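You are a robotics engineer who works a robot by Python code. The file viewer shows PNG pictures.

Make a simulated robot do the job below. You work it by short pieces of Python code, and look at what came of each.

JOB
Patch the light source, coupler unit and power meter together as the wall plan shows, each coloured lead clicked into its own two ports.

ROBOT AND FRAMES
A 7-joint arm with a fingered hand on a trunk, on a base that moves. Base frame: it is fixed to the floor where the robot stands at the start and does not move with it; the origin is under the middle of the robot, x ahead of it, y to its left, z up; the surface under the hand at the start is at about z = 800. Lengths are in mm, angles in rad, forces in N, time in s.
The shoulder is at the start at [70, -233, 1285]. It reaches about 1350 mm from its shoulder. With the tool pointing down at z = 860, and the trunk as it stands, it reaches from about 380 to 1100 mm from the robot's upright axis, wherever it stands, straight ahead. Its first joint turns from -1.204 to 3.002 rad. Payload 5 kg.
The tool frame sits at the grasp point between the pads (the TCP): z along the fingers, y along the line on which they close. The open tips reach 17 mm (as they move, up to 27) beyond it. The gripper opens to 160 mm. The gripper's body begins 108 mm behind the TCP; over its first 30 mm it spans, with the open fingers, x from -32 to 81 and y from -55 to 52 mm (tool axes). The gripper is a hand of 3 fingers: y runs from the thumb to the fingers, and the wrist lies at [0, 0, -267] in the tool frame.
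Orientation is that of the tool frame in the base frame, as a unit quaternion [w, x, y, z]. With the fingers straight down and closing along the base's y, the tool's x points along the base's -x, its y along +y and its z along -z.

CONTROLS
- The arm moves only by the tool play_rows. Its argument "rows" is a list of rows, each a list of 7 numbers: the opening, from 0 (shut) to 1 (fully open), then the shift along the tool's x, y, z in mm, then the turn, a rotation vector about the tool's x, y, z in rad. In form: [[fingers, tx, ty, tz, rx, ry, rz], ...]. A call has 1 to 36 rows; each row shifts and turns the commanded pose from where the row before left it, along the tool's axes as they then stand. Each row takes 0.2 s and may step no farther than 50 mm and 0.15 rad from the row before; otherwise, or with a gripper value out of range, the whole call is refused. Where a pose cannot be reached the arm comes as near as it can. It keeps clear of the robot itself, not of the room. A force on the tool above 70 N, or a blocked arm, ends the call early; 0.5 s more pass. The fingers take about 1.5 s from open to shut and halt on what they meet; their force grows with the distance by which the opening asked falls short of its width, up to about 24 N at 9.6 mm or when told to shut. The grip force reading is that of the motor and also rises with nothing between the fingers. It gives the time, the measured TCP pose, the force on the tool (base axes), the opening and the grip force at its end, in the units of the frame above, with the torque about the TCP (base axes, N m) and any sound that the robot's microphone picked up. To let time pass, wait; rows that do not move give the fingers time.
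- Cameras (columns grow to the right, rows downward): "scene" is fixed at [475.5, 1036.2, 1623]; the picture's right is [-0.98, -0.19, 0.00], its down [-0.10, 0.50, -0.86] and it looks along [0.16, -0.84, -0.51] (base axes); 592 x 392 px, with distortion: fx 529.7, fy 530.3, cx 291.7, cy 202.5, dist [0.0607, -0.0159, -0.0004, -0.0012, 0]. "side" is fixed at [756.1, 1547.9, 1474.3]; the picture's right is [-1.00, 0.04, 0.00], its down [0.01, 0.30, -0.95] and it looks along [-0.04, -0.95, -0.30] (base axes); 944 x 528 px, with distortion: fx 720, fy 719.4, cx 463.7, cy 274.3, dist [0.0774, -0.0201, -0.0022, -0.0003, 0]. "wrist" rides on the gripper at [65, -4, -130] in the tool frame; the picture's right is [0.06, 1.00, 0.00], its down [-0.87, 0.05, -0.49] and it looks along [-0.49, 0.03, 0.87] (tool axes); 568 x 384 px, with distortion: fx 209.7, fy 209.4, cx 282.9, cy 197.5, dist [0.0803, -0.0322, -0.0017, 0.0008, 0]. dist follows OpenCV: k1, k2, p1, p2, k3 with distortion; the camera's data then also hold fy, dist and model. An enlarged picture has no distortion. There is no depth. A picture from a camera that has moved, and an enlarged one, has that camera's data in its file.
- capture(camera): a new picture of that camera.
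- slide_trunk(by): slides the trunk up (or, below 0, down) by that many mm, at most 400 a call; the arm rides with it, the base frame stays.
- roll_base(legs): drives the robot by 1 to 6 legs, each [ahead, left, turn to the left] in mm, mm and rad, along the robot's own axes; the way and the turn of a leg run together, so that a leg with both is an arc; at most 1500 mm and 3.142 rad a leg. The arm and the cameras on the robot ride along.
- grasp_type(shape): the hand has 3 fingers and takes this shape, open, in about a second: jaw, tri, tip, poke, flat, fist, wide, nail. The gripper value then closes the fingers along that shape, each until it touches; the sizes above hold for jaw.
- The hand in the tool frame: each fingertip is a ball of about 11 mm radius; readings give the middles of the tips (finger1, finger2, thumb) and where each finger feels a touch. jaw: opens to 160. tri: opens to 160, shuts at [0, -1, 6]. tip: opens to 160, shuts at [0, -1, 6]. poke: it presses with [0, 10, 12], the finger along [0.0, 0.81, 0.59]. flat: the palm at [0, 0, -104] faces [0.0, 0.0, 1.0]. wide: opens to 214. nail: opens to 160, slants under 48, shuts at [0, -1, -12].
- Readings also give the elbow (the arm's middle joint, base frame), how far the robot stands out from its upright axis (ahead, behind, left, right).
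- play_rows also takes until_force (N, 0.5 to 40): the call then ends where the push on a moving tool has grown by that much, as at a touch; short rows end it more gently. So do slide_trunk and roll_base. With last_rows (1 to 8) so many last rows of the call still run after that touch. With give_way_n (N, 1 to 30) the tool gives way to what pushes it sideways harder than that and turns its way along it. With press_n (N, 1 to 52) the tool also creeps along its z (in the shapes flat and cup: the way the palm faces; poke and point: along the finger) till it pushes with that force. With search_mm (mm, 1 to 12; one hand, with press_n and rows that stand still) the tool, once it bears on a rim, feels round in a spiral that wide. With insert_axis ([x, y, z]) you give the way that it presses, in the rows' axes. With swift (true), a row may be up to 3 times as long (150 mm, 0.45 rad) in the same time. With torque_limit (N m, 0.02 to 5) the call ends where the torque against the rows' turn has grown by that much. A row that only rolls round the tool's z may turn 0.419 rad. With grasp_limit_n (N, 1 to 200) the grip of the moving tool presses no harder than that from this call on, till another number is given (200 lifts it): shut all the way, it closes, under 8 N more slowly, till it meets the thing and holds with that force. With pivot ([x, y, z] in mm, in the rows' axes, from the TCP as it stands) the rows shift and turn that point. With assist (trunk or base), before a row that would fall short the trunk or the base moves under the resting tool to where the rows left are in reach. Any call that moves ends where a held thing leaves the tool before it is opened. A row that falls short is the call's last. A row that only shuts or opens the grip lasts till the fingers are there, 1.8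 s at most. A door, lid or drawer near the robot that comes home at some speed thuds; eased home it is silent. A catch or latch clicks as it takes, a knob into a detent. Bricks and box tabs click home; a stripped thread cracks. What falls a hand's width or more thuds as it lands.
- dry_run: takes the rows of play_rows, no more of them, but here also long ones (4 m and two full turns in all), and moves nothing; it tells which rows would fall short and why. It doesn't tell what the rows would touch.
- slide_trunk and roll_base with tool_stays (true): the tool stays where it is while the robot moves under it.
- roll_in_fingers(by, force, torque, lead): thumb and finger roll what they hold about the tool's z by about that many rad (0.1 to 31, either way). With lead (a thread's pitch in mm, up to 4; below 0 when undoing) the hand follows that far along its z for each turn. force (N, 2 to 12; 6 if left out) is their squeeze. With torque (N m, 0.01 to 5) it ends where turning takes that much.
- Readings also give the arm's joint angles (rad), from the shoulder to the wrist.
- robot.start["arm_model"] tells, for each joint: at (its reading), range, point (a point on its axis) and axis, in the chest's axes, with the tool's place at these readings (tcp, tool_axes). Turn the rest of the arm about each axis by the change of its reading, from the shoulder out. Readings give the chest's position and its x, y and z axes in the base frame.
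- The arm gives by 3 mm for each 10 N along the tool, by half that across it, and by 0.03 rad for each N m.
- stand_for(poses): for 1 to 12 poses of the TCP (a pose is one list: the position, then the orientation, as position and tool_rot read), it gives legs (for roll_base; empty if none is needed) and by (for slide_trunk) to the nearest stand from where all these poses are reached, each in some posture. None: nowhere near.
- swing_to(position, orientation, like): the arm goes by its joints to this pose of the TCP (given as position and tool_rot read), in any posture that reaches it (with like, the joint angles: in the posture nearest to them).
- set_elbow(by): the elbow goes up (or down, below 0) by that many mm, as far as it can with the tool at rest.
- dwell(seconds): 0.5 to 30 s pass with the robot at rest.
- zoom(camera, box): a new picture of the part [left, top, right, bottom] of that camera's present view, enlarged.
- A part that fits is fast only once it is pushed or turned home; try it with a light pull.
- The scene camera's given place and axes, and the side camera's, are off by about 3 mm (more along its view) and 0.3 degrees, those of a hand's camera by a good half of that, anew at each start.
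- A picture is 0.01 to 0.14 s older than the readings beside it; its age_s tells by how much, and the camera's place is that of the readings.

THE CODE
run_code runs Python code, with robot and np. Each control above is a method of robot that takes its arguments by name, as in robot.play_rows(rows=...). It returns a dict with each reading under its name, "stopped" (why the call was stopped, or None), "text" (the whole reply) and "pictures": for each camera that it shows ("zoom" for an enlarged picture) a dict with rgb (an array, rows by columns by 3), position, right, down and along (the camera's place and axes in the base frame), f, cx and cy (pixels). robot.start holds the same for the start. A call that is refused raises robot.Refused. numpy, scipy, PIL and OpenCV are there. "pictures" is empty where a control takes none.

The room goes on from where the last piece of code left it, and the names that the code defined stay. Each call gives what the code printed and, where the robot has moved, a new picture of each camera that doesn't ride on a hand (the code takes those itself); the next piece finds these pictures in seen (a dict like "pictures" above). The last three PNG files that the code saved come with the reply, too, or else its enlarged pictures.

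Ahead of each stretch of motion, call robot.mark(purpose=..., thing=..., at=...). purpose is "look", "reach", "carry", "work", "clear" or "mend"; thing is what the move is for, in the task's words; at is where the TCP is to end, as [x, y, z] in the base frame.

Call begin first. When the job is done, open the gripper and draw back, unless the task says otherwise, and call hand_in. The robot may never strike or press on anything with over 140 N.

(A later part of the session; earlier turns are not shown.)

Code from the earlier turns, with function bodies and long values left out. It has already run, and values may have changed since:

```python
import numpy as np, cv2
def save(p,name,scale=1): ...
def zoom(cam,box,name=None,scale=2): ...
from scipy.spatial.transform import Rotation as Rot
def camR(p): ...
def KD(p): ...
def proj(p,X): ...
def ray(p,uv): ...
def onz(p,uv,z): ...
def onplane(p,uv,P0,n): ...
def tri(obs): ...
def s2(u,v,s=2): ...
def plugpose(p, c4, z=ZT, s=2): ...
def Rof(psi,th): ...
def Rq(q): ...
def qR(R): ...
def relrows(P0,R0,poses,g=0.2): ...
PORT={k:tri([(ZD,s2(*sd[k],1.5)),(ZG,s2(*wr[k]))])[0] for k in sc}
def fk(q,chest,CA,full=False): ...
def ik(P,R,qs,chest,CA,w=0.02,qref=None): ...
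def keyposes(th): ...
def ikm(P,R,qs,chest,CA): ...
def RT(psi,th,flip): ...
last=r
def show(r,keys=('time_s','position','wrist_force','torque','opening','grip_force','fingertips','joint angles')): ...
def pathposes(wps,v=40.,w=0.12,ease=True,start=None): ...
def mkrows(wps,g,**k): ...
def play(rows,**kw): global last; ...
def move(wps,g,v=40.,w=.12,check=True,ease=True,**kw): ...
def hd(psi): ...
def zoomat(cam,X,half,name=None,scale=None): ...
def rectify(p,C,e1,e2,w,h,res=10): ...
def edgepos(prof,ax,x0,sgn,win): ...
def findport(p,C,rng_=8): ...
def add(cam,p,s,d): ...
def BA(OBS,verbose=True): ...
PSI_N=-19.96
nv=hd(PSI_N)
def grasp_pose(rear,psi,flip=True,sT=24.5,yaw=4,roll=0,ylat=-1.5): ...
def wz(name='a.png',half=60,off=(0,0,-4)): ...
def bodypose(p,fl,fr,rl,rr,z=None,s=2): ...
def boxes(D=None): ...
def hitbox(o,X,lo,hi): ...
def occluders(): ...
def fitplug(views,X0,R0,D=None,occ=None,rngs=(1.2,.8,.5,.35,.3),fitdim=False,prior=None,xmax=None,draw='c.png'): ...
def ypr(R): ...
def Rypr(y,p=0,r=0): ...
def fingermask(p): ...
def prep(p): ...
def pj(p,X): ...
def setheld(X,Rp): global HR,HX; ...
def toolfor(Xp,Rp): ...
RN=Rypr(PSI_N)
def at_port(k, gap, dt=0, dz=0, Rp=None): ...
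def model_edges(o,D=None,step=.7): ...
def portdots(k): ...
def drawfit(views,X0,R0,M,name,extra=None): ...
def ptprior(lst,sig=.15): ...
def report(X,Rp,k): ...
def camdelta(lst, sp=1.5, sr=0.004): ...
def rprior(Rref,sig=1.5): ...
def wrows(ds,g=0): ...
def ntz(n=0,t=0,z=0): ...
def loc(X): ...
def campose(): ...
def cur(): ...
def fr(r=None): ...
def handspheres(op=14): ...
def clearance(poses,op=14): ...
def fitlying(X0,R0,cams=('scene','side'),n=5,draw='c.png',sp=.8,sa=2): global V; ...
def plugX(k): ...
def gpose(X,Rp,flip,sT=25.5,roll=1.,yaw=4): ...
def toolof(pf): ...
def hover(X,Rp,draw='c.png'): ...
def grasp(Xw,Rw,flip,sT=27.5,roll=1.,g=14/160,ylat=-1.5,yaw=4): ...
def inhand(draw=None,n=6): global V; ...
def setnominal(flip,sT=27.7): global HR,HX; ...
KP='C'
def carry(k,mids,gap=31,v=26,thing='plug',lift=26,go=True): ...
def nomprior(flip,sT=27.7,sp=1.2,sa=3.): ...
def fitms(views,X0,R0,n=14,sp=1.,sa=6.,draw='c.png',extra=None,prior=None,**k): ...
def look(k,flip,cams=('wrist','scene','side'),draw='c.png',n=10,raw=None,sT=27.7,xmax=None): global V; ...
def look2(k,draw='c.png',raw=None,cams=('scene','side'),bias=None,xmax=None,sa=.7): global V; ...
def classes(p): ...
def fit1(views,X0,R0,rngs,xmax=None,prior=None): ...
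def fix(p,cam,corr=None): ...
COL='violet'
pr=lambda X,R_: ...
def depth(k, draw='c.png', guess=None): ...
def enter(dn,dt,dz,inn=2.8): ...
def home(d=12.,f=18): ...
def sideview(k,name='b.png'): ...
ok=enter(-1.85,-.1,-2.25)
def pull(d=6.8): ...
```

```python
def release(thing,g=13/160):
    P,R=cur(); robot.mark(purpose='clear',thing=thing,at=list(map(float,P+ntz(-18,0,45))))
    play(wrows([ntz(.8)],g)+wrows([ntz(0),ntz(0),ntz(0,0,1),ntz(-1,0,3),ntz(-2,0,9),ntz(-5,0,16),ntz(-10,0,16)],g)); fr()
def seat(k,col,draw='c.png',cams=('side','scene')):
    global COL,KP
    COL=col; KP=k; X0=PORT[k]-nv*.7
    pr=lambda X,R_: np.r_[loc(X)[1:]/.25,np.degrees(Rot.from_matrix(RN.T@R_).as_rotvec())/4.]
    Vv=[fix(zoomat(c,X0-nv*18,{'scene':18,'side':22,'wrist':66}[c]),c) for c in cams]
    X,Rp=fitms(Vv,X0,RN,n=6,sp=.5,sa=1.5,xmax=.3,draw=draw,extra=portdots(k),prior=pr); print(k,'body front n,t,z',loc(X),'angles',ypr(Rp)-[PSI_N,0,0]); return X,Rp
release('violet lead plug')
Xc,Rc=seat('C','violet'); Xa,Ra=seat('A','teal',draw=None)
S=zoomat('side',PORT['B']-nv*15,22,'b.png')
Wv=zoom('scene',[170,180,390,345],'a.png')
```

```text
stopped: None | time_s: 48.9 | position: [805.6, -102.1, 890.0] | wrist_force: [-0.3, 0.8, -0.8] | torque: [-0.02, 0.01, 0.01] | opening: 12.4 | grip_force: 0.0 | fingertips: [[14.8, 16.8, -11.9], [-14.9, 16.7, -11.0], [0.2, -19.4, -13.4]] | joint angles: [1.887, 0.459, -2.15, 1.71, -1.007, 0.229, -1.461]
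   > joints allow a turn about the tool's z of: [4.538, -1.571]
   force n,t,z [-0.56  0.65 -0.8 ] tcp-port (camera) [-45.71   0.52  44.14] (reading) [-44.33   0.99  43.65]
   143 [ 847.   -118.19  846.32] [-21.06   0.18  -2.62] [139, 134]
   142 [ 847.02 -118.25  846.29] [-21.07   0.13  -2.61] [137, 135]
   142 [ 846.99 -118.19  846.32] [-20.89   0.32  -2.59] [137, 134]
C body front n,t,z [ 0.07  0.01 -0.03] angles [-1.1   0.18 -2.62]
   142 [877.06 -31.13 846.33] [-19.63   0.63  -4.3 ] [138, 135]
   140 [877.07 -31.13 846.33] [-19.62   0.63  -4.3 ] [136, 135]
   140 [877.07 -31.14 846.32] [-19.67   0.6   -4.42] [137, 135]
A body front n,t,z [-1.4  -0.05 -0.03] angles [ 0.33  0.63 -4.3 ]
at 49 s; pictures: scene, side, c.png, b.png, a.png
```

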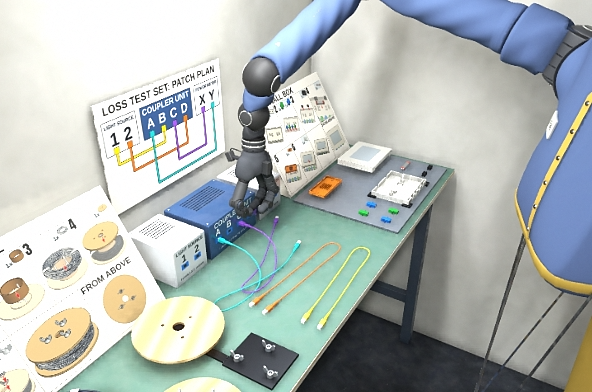

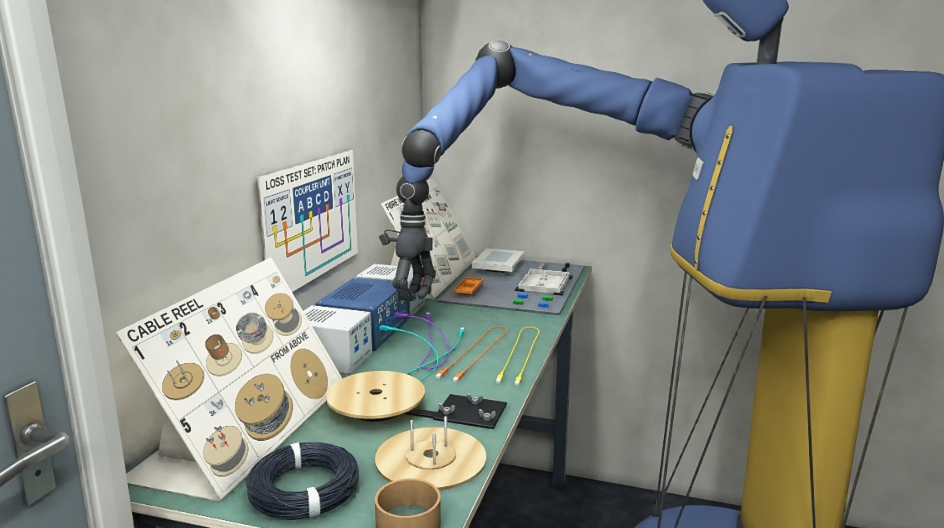

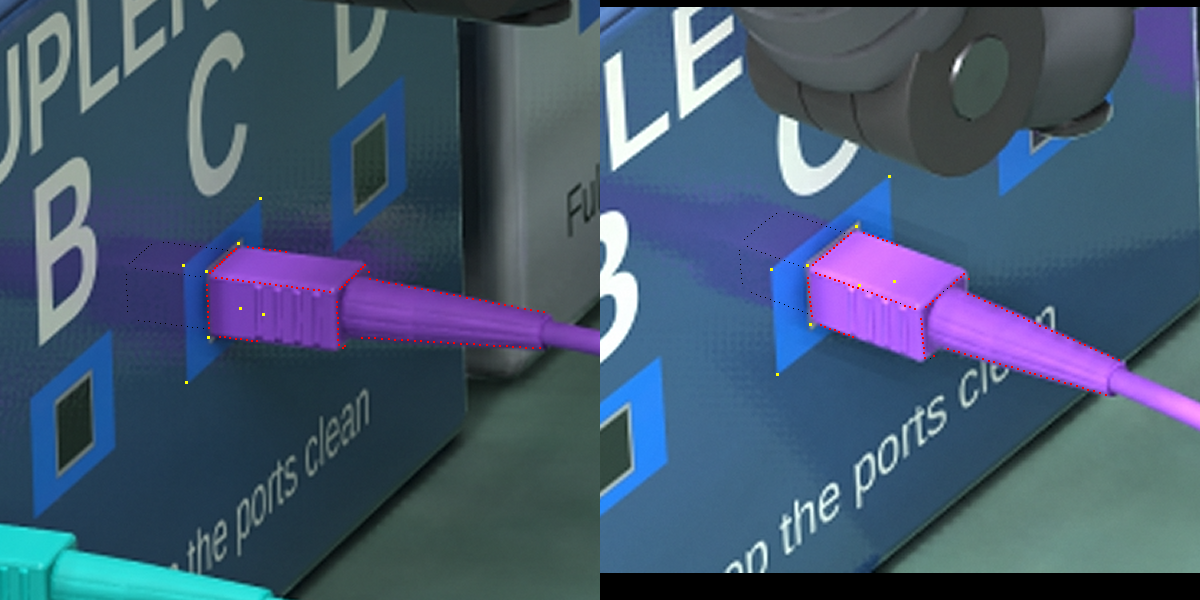

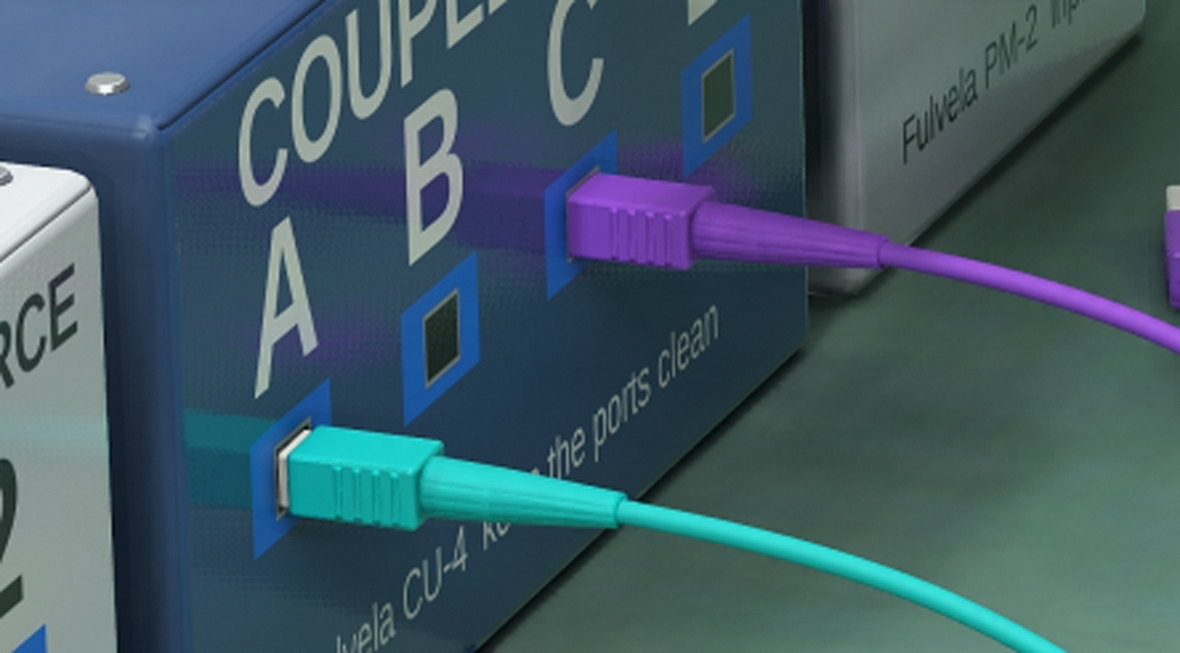

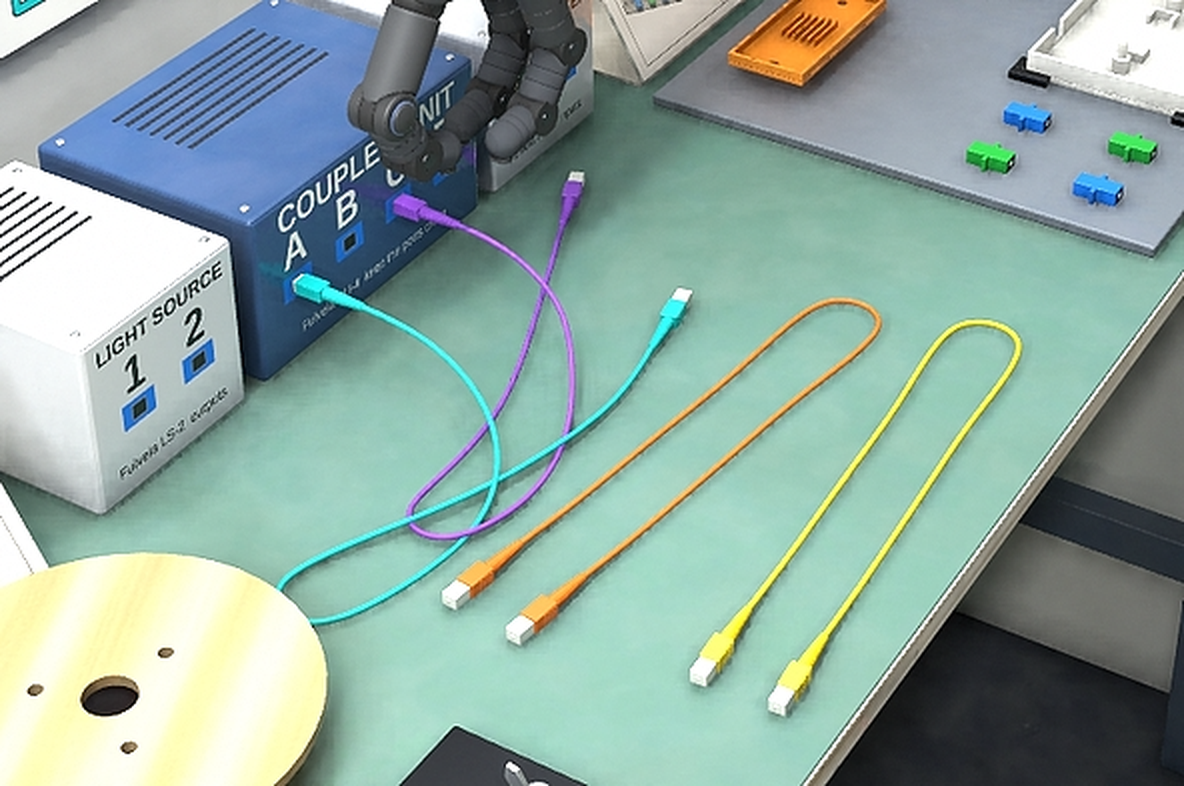

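```python
KP='A'; P,R=cur(); g=13/160
Pt=PORT['A']+ntz(-29.3,.3,-2.0)
robot.mark(purpose='mend',thing='teal lead plug in port A',at=list(map(float,Pt)))
wps=[(PORT['A']+ntz(-38,-14,36),R),(PORT['A']+ntz(-32.5,.3,16),R),(PORT['A']+ntz(-30.5,.3,3),R)]
print(clearance(pathposes(wps,v=22)))
move(wps,g,v=22); fr()
S2=sideview('A','a.png'); Wa=wz('b.png',66,(0,0,-4))
```

```text
[21. 21. 19. 17. 14. 10.  7.  6.]
stopped: None | time_s: 50.8 | position: [852.6, -22.1, 849.1] | wrist_force: [1.0, 0.3, -0.6] | torque: [0.02, 0.03, -0.05] | opening: 12.4 | grip_force: 0.1 | fingertips: [[14.8, 16.8, -11.9], [-14.9, 16.7, -11.0], [0.2, -19.4, -13.4]] | joint angles: [1.798, 0.297, -2.136, 1.517, -0.984, 0.25, -1.463]
   > joints allow a turn about the tool's z of: [4.538, -1.745]
   err [ 0.91 -0.8  -0.4 ] [ 0.06 -0.17  0.13] rows 8
   force n,t,z [ 0.84  0.62 -0.6 ] tcp-port (camera) [-29.37  -0.14   2.6 ] (reading) [-27.48   0.08   2.74]
boot end for gaps 0,5,10: [[714.0, 371.0], [753.0, 375.0], [791.0, 380.0]]
at 51 s; pictures: scene, side, a.png, b.png
```

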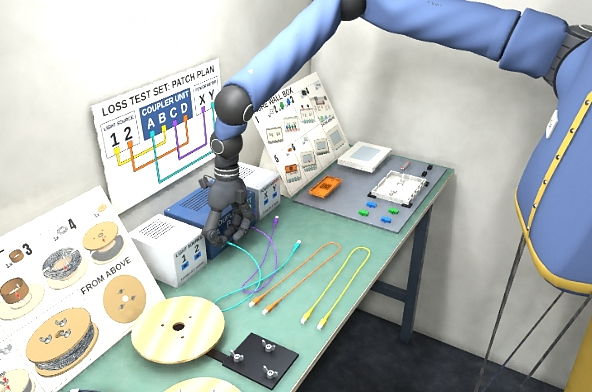

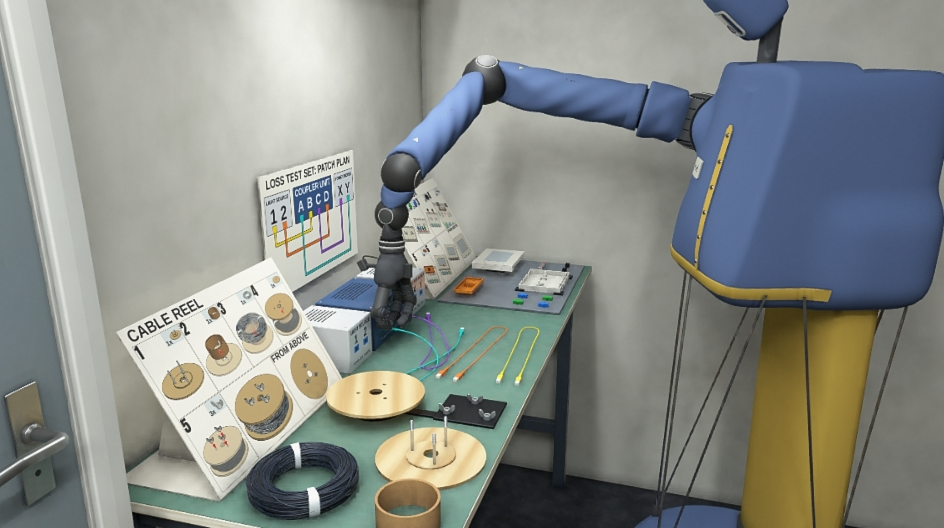

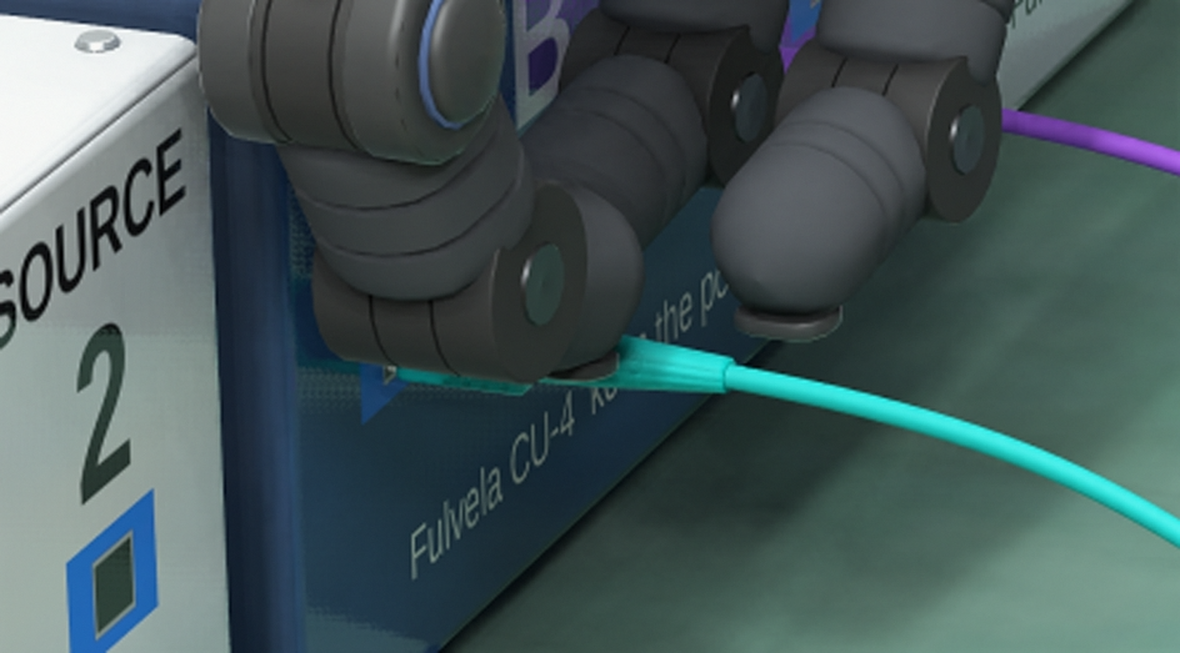

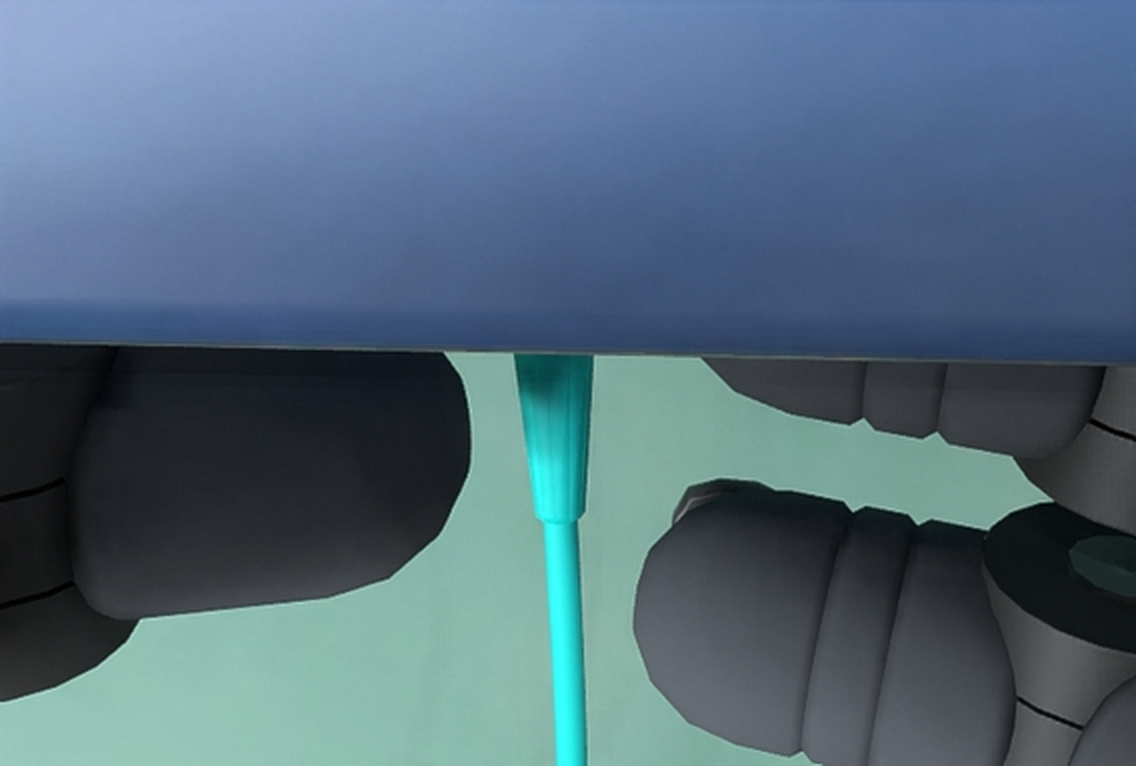

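```python
play(wrows([ntz(0,.2,-2.8),ntz(0,.1,-2.2)],g)+[[0,0,0,0,0,0,0]]*2,grasp_limit_n=16); fr()
S2=sideview('A','a.png')
robot.mark(purpose='work',thing='teal lead plug in port A',at=list(map(float,PORT['A']+ntz(-26,0,-2))))
play(wrows([ntz(1.4)]*5),until_force=15); fr()
S2=sideview('A','b.png')
```

```text
stopped: None | time_s: 52.5 | position: [851.0, -20.0, 844.9] | wrist_force: [-0.6, -0.2, 0.4] | torque: [-0.02, 0.0, 0.04] | opening: 0.2 | grip_force: 16.3 | fingertips: [[14.5, 10.1, -11.4], [-14.6, 8.5, -12.6], [-0.1, -13.0, -13.8]] | joint angles: [1.792, 0.297, -2.138, 1.518, -0.981, 0.243, -1.463]
   > mean force: [0.02, 0.28, 0.25]
   > touch: [[13.5, 2.6, -4.0], [-10.8, 0.8, -2.8], [5.4, -5.5, -2.9]]
   > joints allow a turn about the tool's z of: [4.538, -1.745]
   force n,t,z [-0.5  -0.39  0.4 ] tcp-port (camera) [-30.99   0.03  -1.92] (reading) [-29.7    1.51  -1.46]
boot end for gaps 0,5,10: [[714.0, 371.0], [753.0, 375.0], [791.0, 380.0]]
stopped: None | time_s: 53.8 | position: [853.7, -21.5, 843.7] | wrist_force: [-11.3, 5.1, -0.1] | torque: [-0.03, -0.03, 0.02] | opening: 0.2 | grip_force: 16.2 | fingertips: [[14.5, 10.1, -11.4], [-14.6, 8.5, -12.6], [-0.1, -13.0, -13.8]] | joint angles: [1.789, 0.295, -2.14, 1.504, -0.981, 0.25, -1.471]
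   > touch: [[13.2, 2.5, -4.9], [-11.4, 1.5, -2.8], [4.8, -5.4, -4.5]]
   > joints allow a turn about the tool's z of: [4.712, -1.745]
   force n,t,z [-12.36   0.94  -0.1 ] tcp-port (camera) [-27.49  -0.23  -2.35] (reading) [-26.65   1.02  -2.66]
boot end for gaps 0,5,10: [[714.0, 371.0], [753.0, 375.0], [791.0, 380.0]]
at 54 s; pictures: scene, side, a.png, b.png
```

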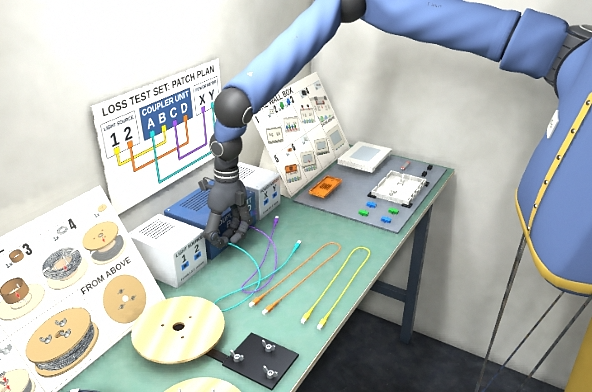

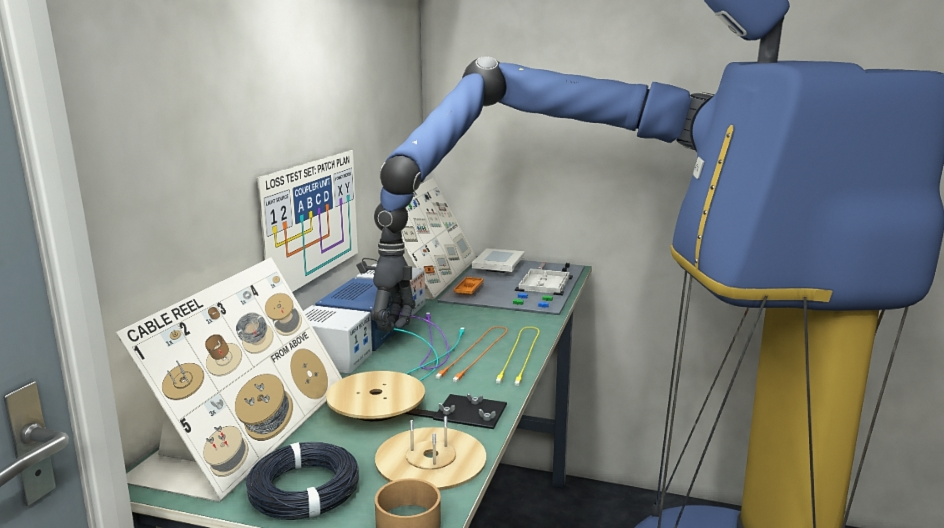

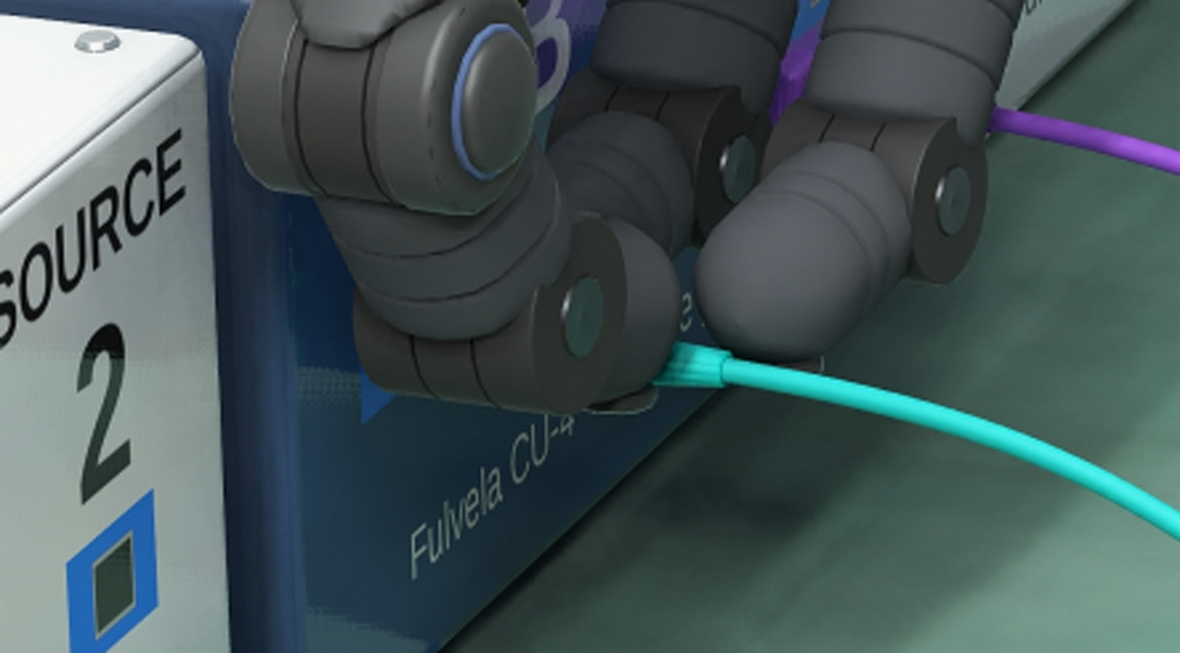

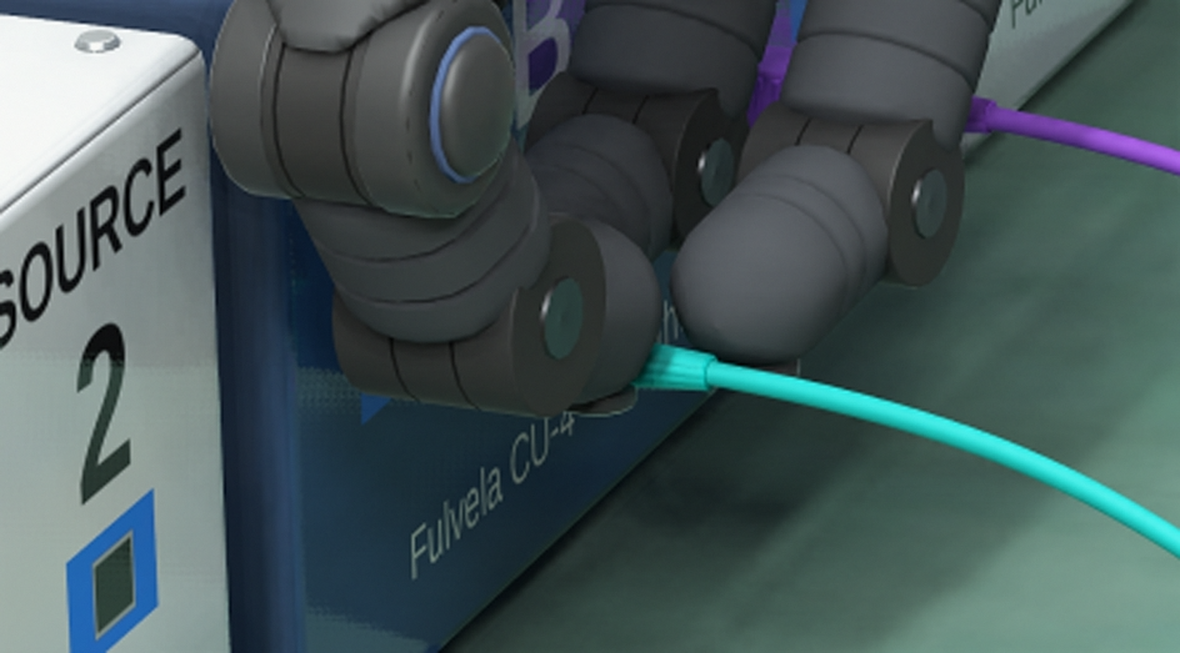

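```python
P,R=cur(); robot.mark(purpose='clear',thing='teal lead plug',at=list(map(float,P+ntz(-20,0,45))))
g=13/160
play(wrows([ntz(-2),ntz(-2)],0)+wrows([ntz(0),ntz(0),ntz(0),ntz(0,0,1),ntz(-1,0,3),ntz(-2,0,9),ntz(-5,0,16),ntz(-8,0,16)],g)); fr()
Xa,Ra=seat('A','teal',draw=None)
COL='violet'; XV1,RV1=fitlying(*plugX('V1')); KP='X'; print(loc(XV1))
Wv=fix(zoom('scene',[240,165,330,235],'a.png'),'scene'); Sv=fix(zoom('side',[400,275,480,330],'b.png',1.25),'side')
```

```text
stopped: None | time_s: 57.2 | position: [838.7, -16.6, 888.5] | wrist_force: [-0.4, -0.2, 0.1] | torque: [0.01, 0.04, -0.02] | opening: 11.8 | grip_force: 0.0 | fingertips: [[15.4, 15.6, -11.9], [-14.8, 16.6, -11.9], [0.5, -18.0, -13.4]] | joint angles: [1.854, 0.311, -2.119, 1.573, -1.011, 0.271, -1.426]
   > joints allow a turn about the tool's z of: [4.538, -1.745]
   force n,t,z [-0.31 -0.32  0.1 ] tcp-port (camera) [-43.08   0.38  42.36] (reading) [-42.42   0.51  42.14]
   142 [878.48 -31.42 846.48] [-21.02   0.13  -3.38] [132, 133]
   142 [878.47 -31.41 846.49] [-20.97   0.16  -3.31] [132, 132]
   141 [878.54 -31.59 846.38] [-21.38  -0.11  -3.18] [133, 135]
A body front n,t,z [0.02 0.15 0.12] angles [-1.06  0.13 -3.38]
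   175 [ 768.4  -221.48  802.88] [-87.14  -0.01  -0.25] [177, 159]
   174 [ 768.41 -221.5   802.86] [-87.16   0.09   0.08] [178, 155]
   168 [ 768.39 -221.44  803.03] [-87.21   0.26  -0.23] [184, 144]
[-38.55   5.18 -43.48]
at 57 s; pictures: scene, side, c.png, a.png, b.png
```

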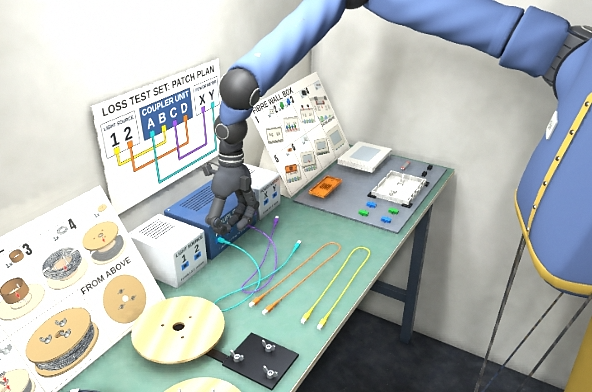

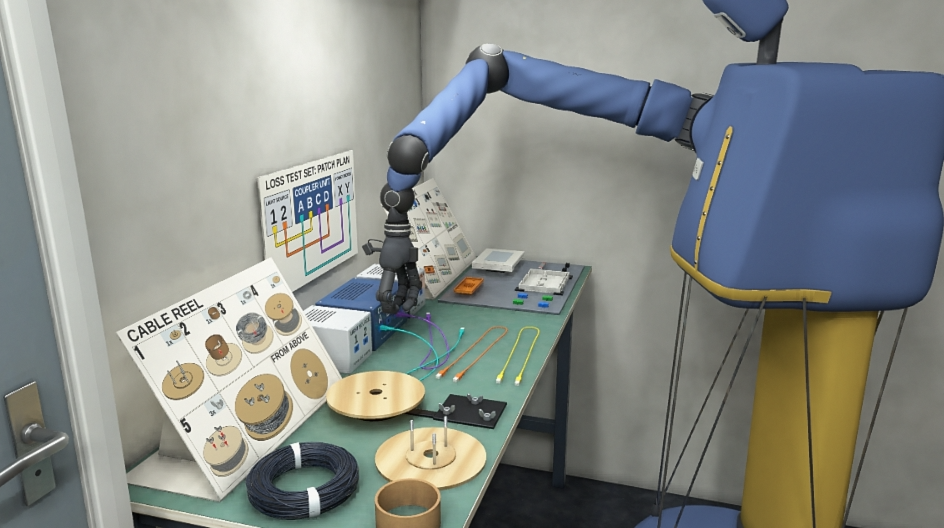

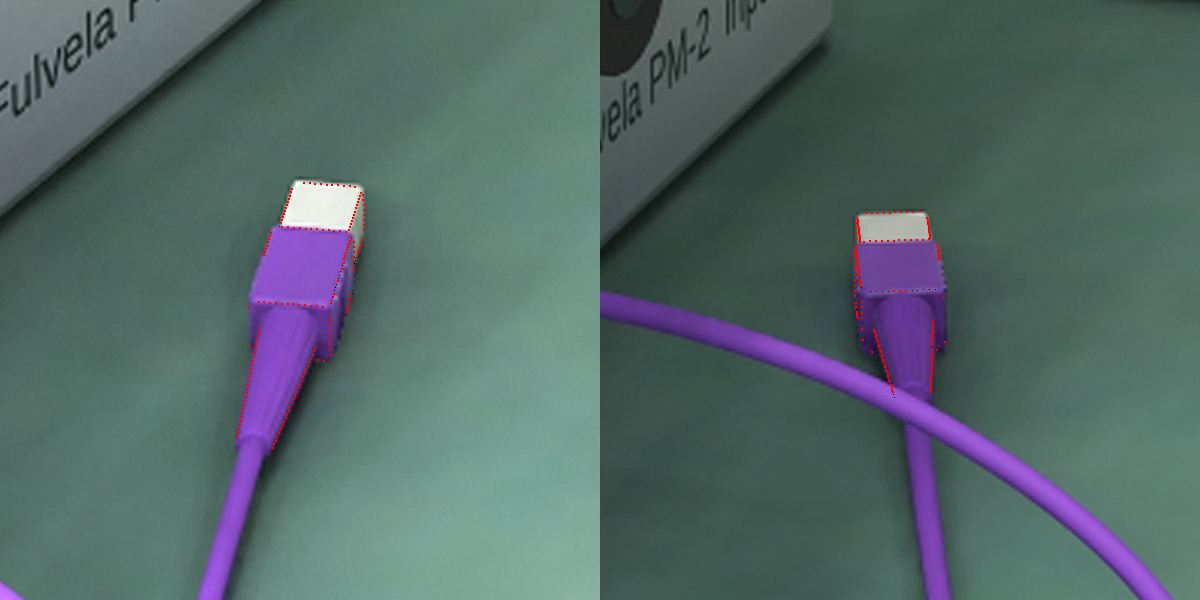

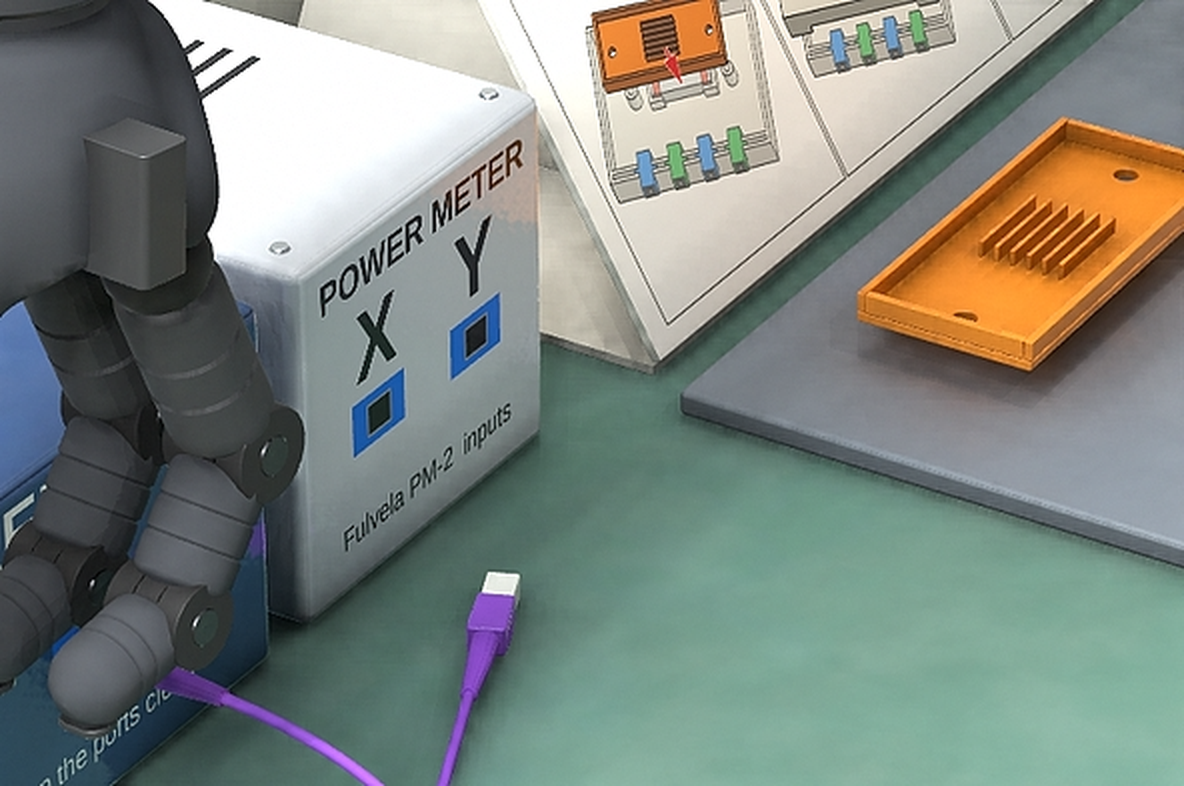

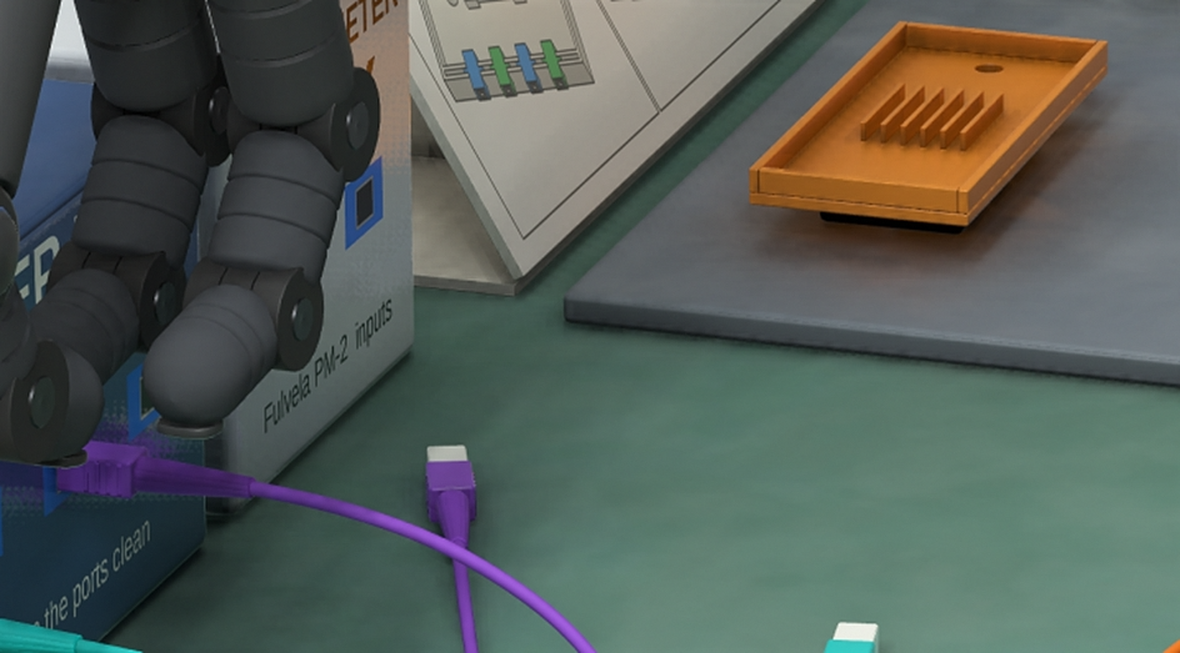

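```python
KP='X'; Rn=Rot.from_rotvec(nv*np.radians(-1.5)).as_matrix()@RT(PSI_N,0,True)
Pn=PORT['X']+ntz(-38,8.2,0); Pn[2]=801.9
g=42/160
wps=[(PORT['X']+ntz(-45,95,44),Rn),(PORT['X']+ntz(-40,16,22),Rn),(Pn+[0,0,36],Rn),(Pn+[0,0,13],Rn)]
print(clearance(pathposes(wps,v=30),42))
robot.mark(purpose='reach',thing='violet lead plug',at=list(map(float,Pn)))
move(wps,g,v=30); fr()
w=robot.capture(camera='wrist')['pictures']['wrist']; save(w,'a.png',2)
S=zoomat('side',cur()[0],32,'b.png')
P,R=np.array(last['position']),cur()[1]
for f in np.array(last['fingertips']): print(loc(P+R@f))
```

```text
[20. 21. 21. 21. 20. 18. 17. 14. 11. 11. 11.]
stopped: None | time_s: 59.8 | position: [769.1, -218.6, 815.3] | wrist_force: [0.2, -0.3, 0.0] | torque: [-0.01, 0.01, -0.02] | opening: 41.4 | grip_force: 0.1 | fingertips: [[14.9, 30.9, -12.2], [-15.6, 31.2, -11.5], [-0.6, -32.7, -12.7]] | joint angles: [1.827, 0.564, -2.22, 1.754, -1.061, 0.115, -1.646]
   > joints allow a turn about the tool's z of: [4.712, -1.396]
   err [-1.2   0.36  0.9 ] [0.06 0.12 0.21] rows 11
   force n,t,z [ 0.29 -0.21  0.  ] tcp-port (camera) [-39.25   8.13 -30.56] (reading) [-38.88   8.12 -31.05]
[-23.84 -22.39 -18.09]
[-54.34 -22.82 -18.71]
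[-39.57  41.14 -19.2 ]
at 60 s; pictures: scene, side, a.png, b.png
```

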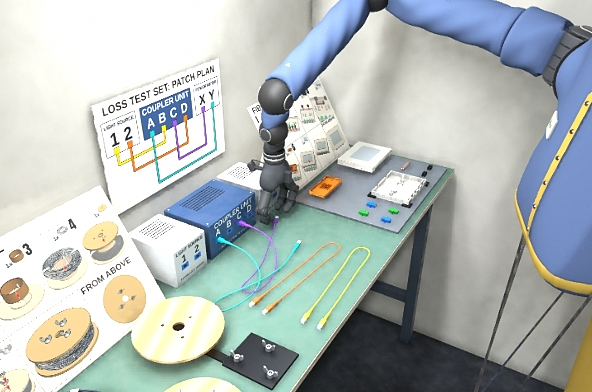

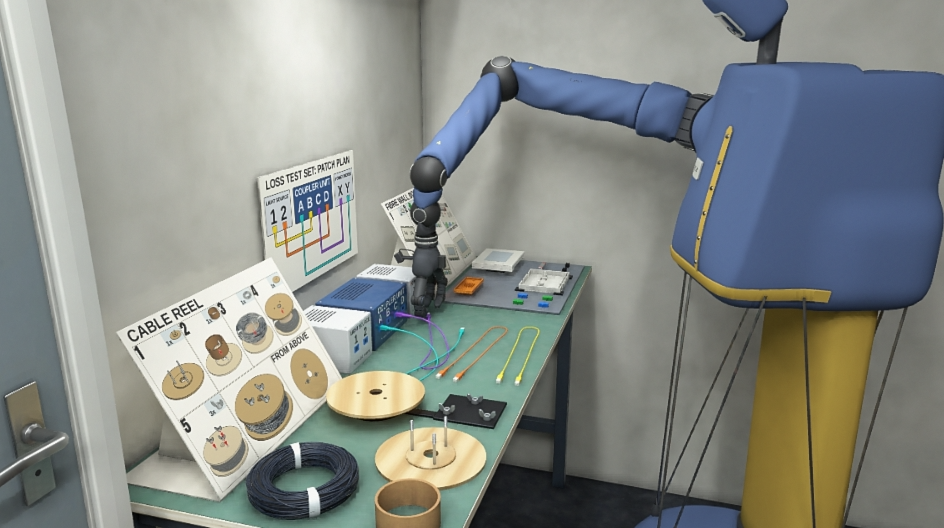

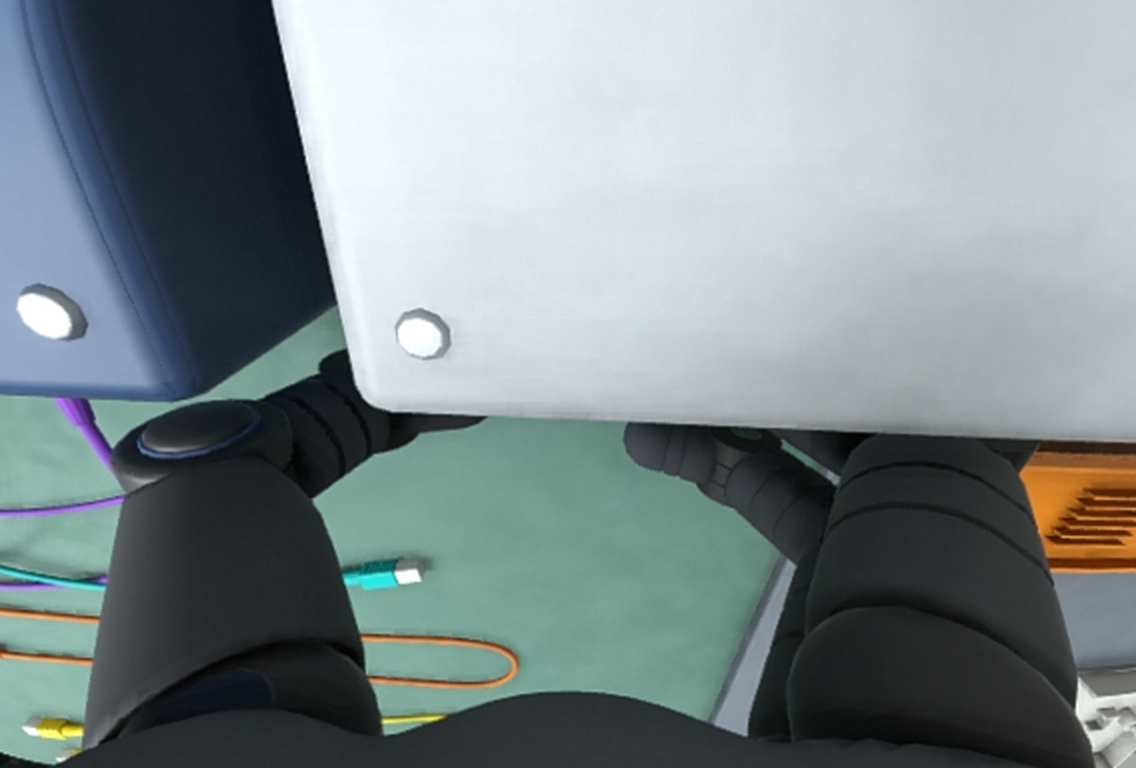

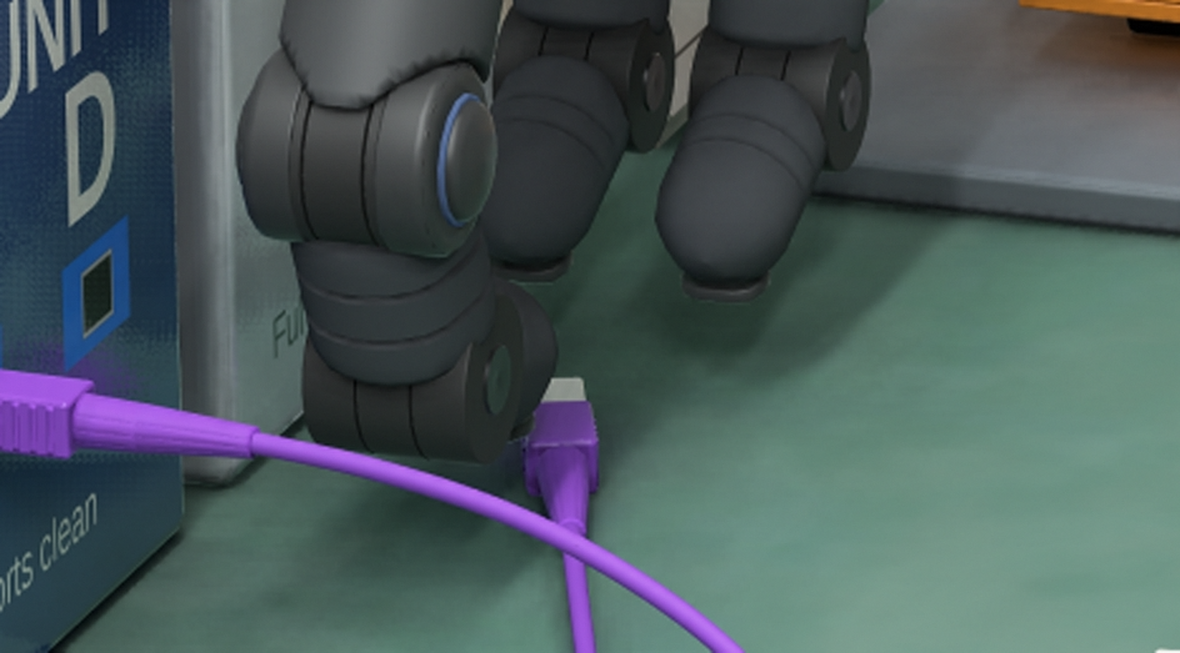

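```python
P,R=cur(); P1=P+ntz(2.5,0,-14.3); P2=P1+ntz(-16,-4,0); P3=P1+ntz(-32,-18,0)
robot.mark(purpose='work',thing='violet lead plug, swung clear of the power meter',at=list(map(float,P3)))
rows=wrows([ntz(2,0,-4),ntz(.5,0,-6),ntz(0,0,-3.3),ntz(0,0,-1),ntz(-4,-.5),ntz(-6,-1.5),ntz(-6,-2.5),ntz(-6,-4),ntz(-6,-5),ntz(-4,-4.5)],42/160)
play(rows,until_force=8); fr()
S=zoomat('side',cur()[0],32,'b.png'); C=zoomat('scene',cur()[0],28,'c.png')
w=robot.capture(camera='wrist')['pictures']['wrist']; save(w,'a.png',2)
```

```text
stopped: None | time_s: 62.6 | position: [735.3, -226.3, 800.5] | wrist_force: [-0.1, 0.3, -0.4] | torque: [0.0, 0.02, 0.01] | opening: 41.4 | grip_force: 0.0 | fingertips: [[14.9, 30.9, -12.2], [-15.6, 31.2, -11.5], [-0.6, -32.7, -12.7]] | joint angles: [1.792, 0.62, -2.18, 1.831, -1.091, 0.049, -1.627]
   > joints allow a turn about the tool's z of: [4.712, -1.396]
   force n,t,z [-0.2   0.25 -0.4 ] tcp-port (camera) [-68.87 -10.68 -45.26] (reading) [-68.02 -10.65 -45.85]
at 63 s; pictures: scene, side, b.png, c.png, a.png
```

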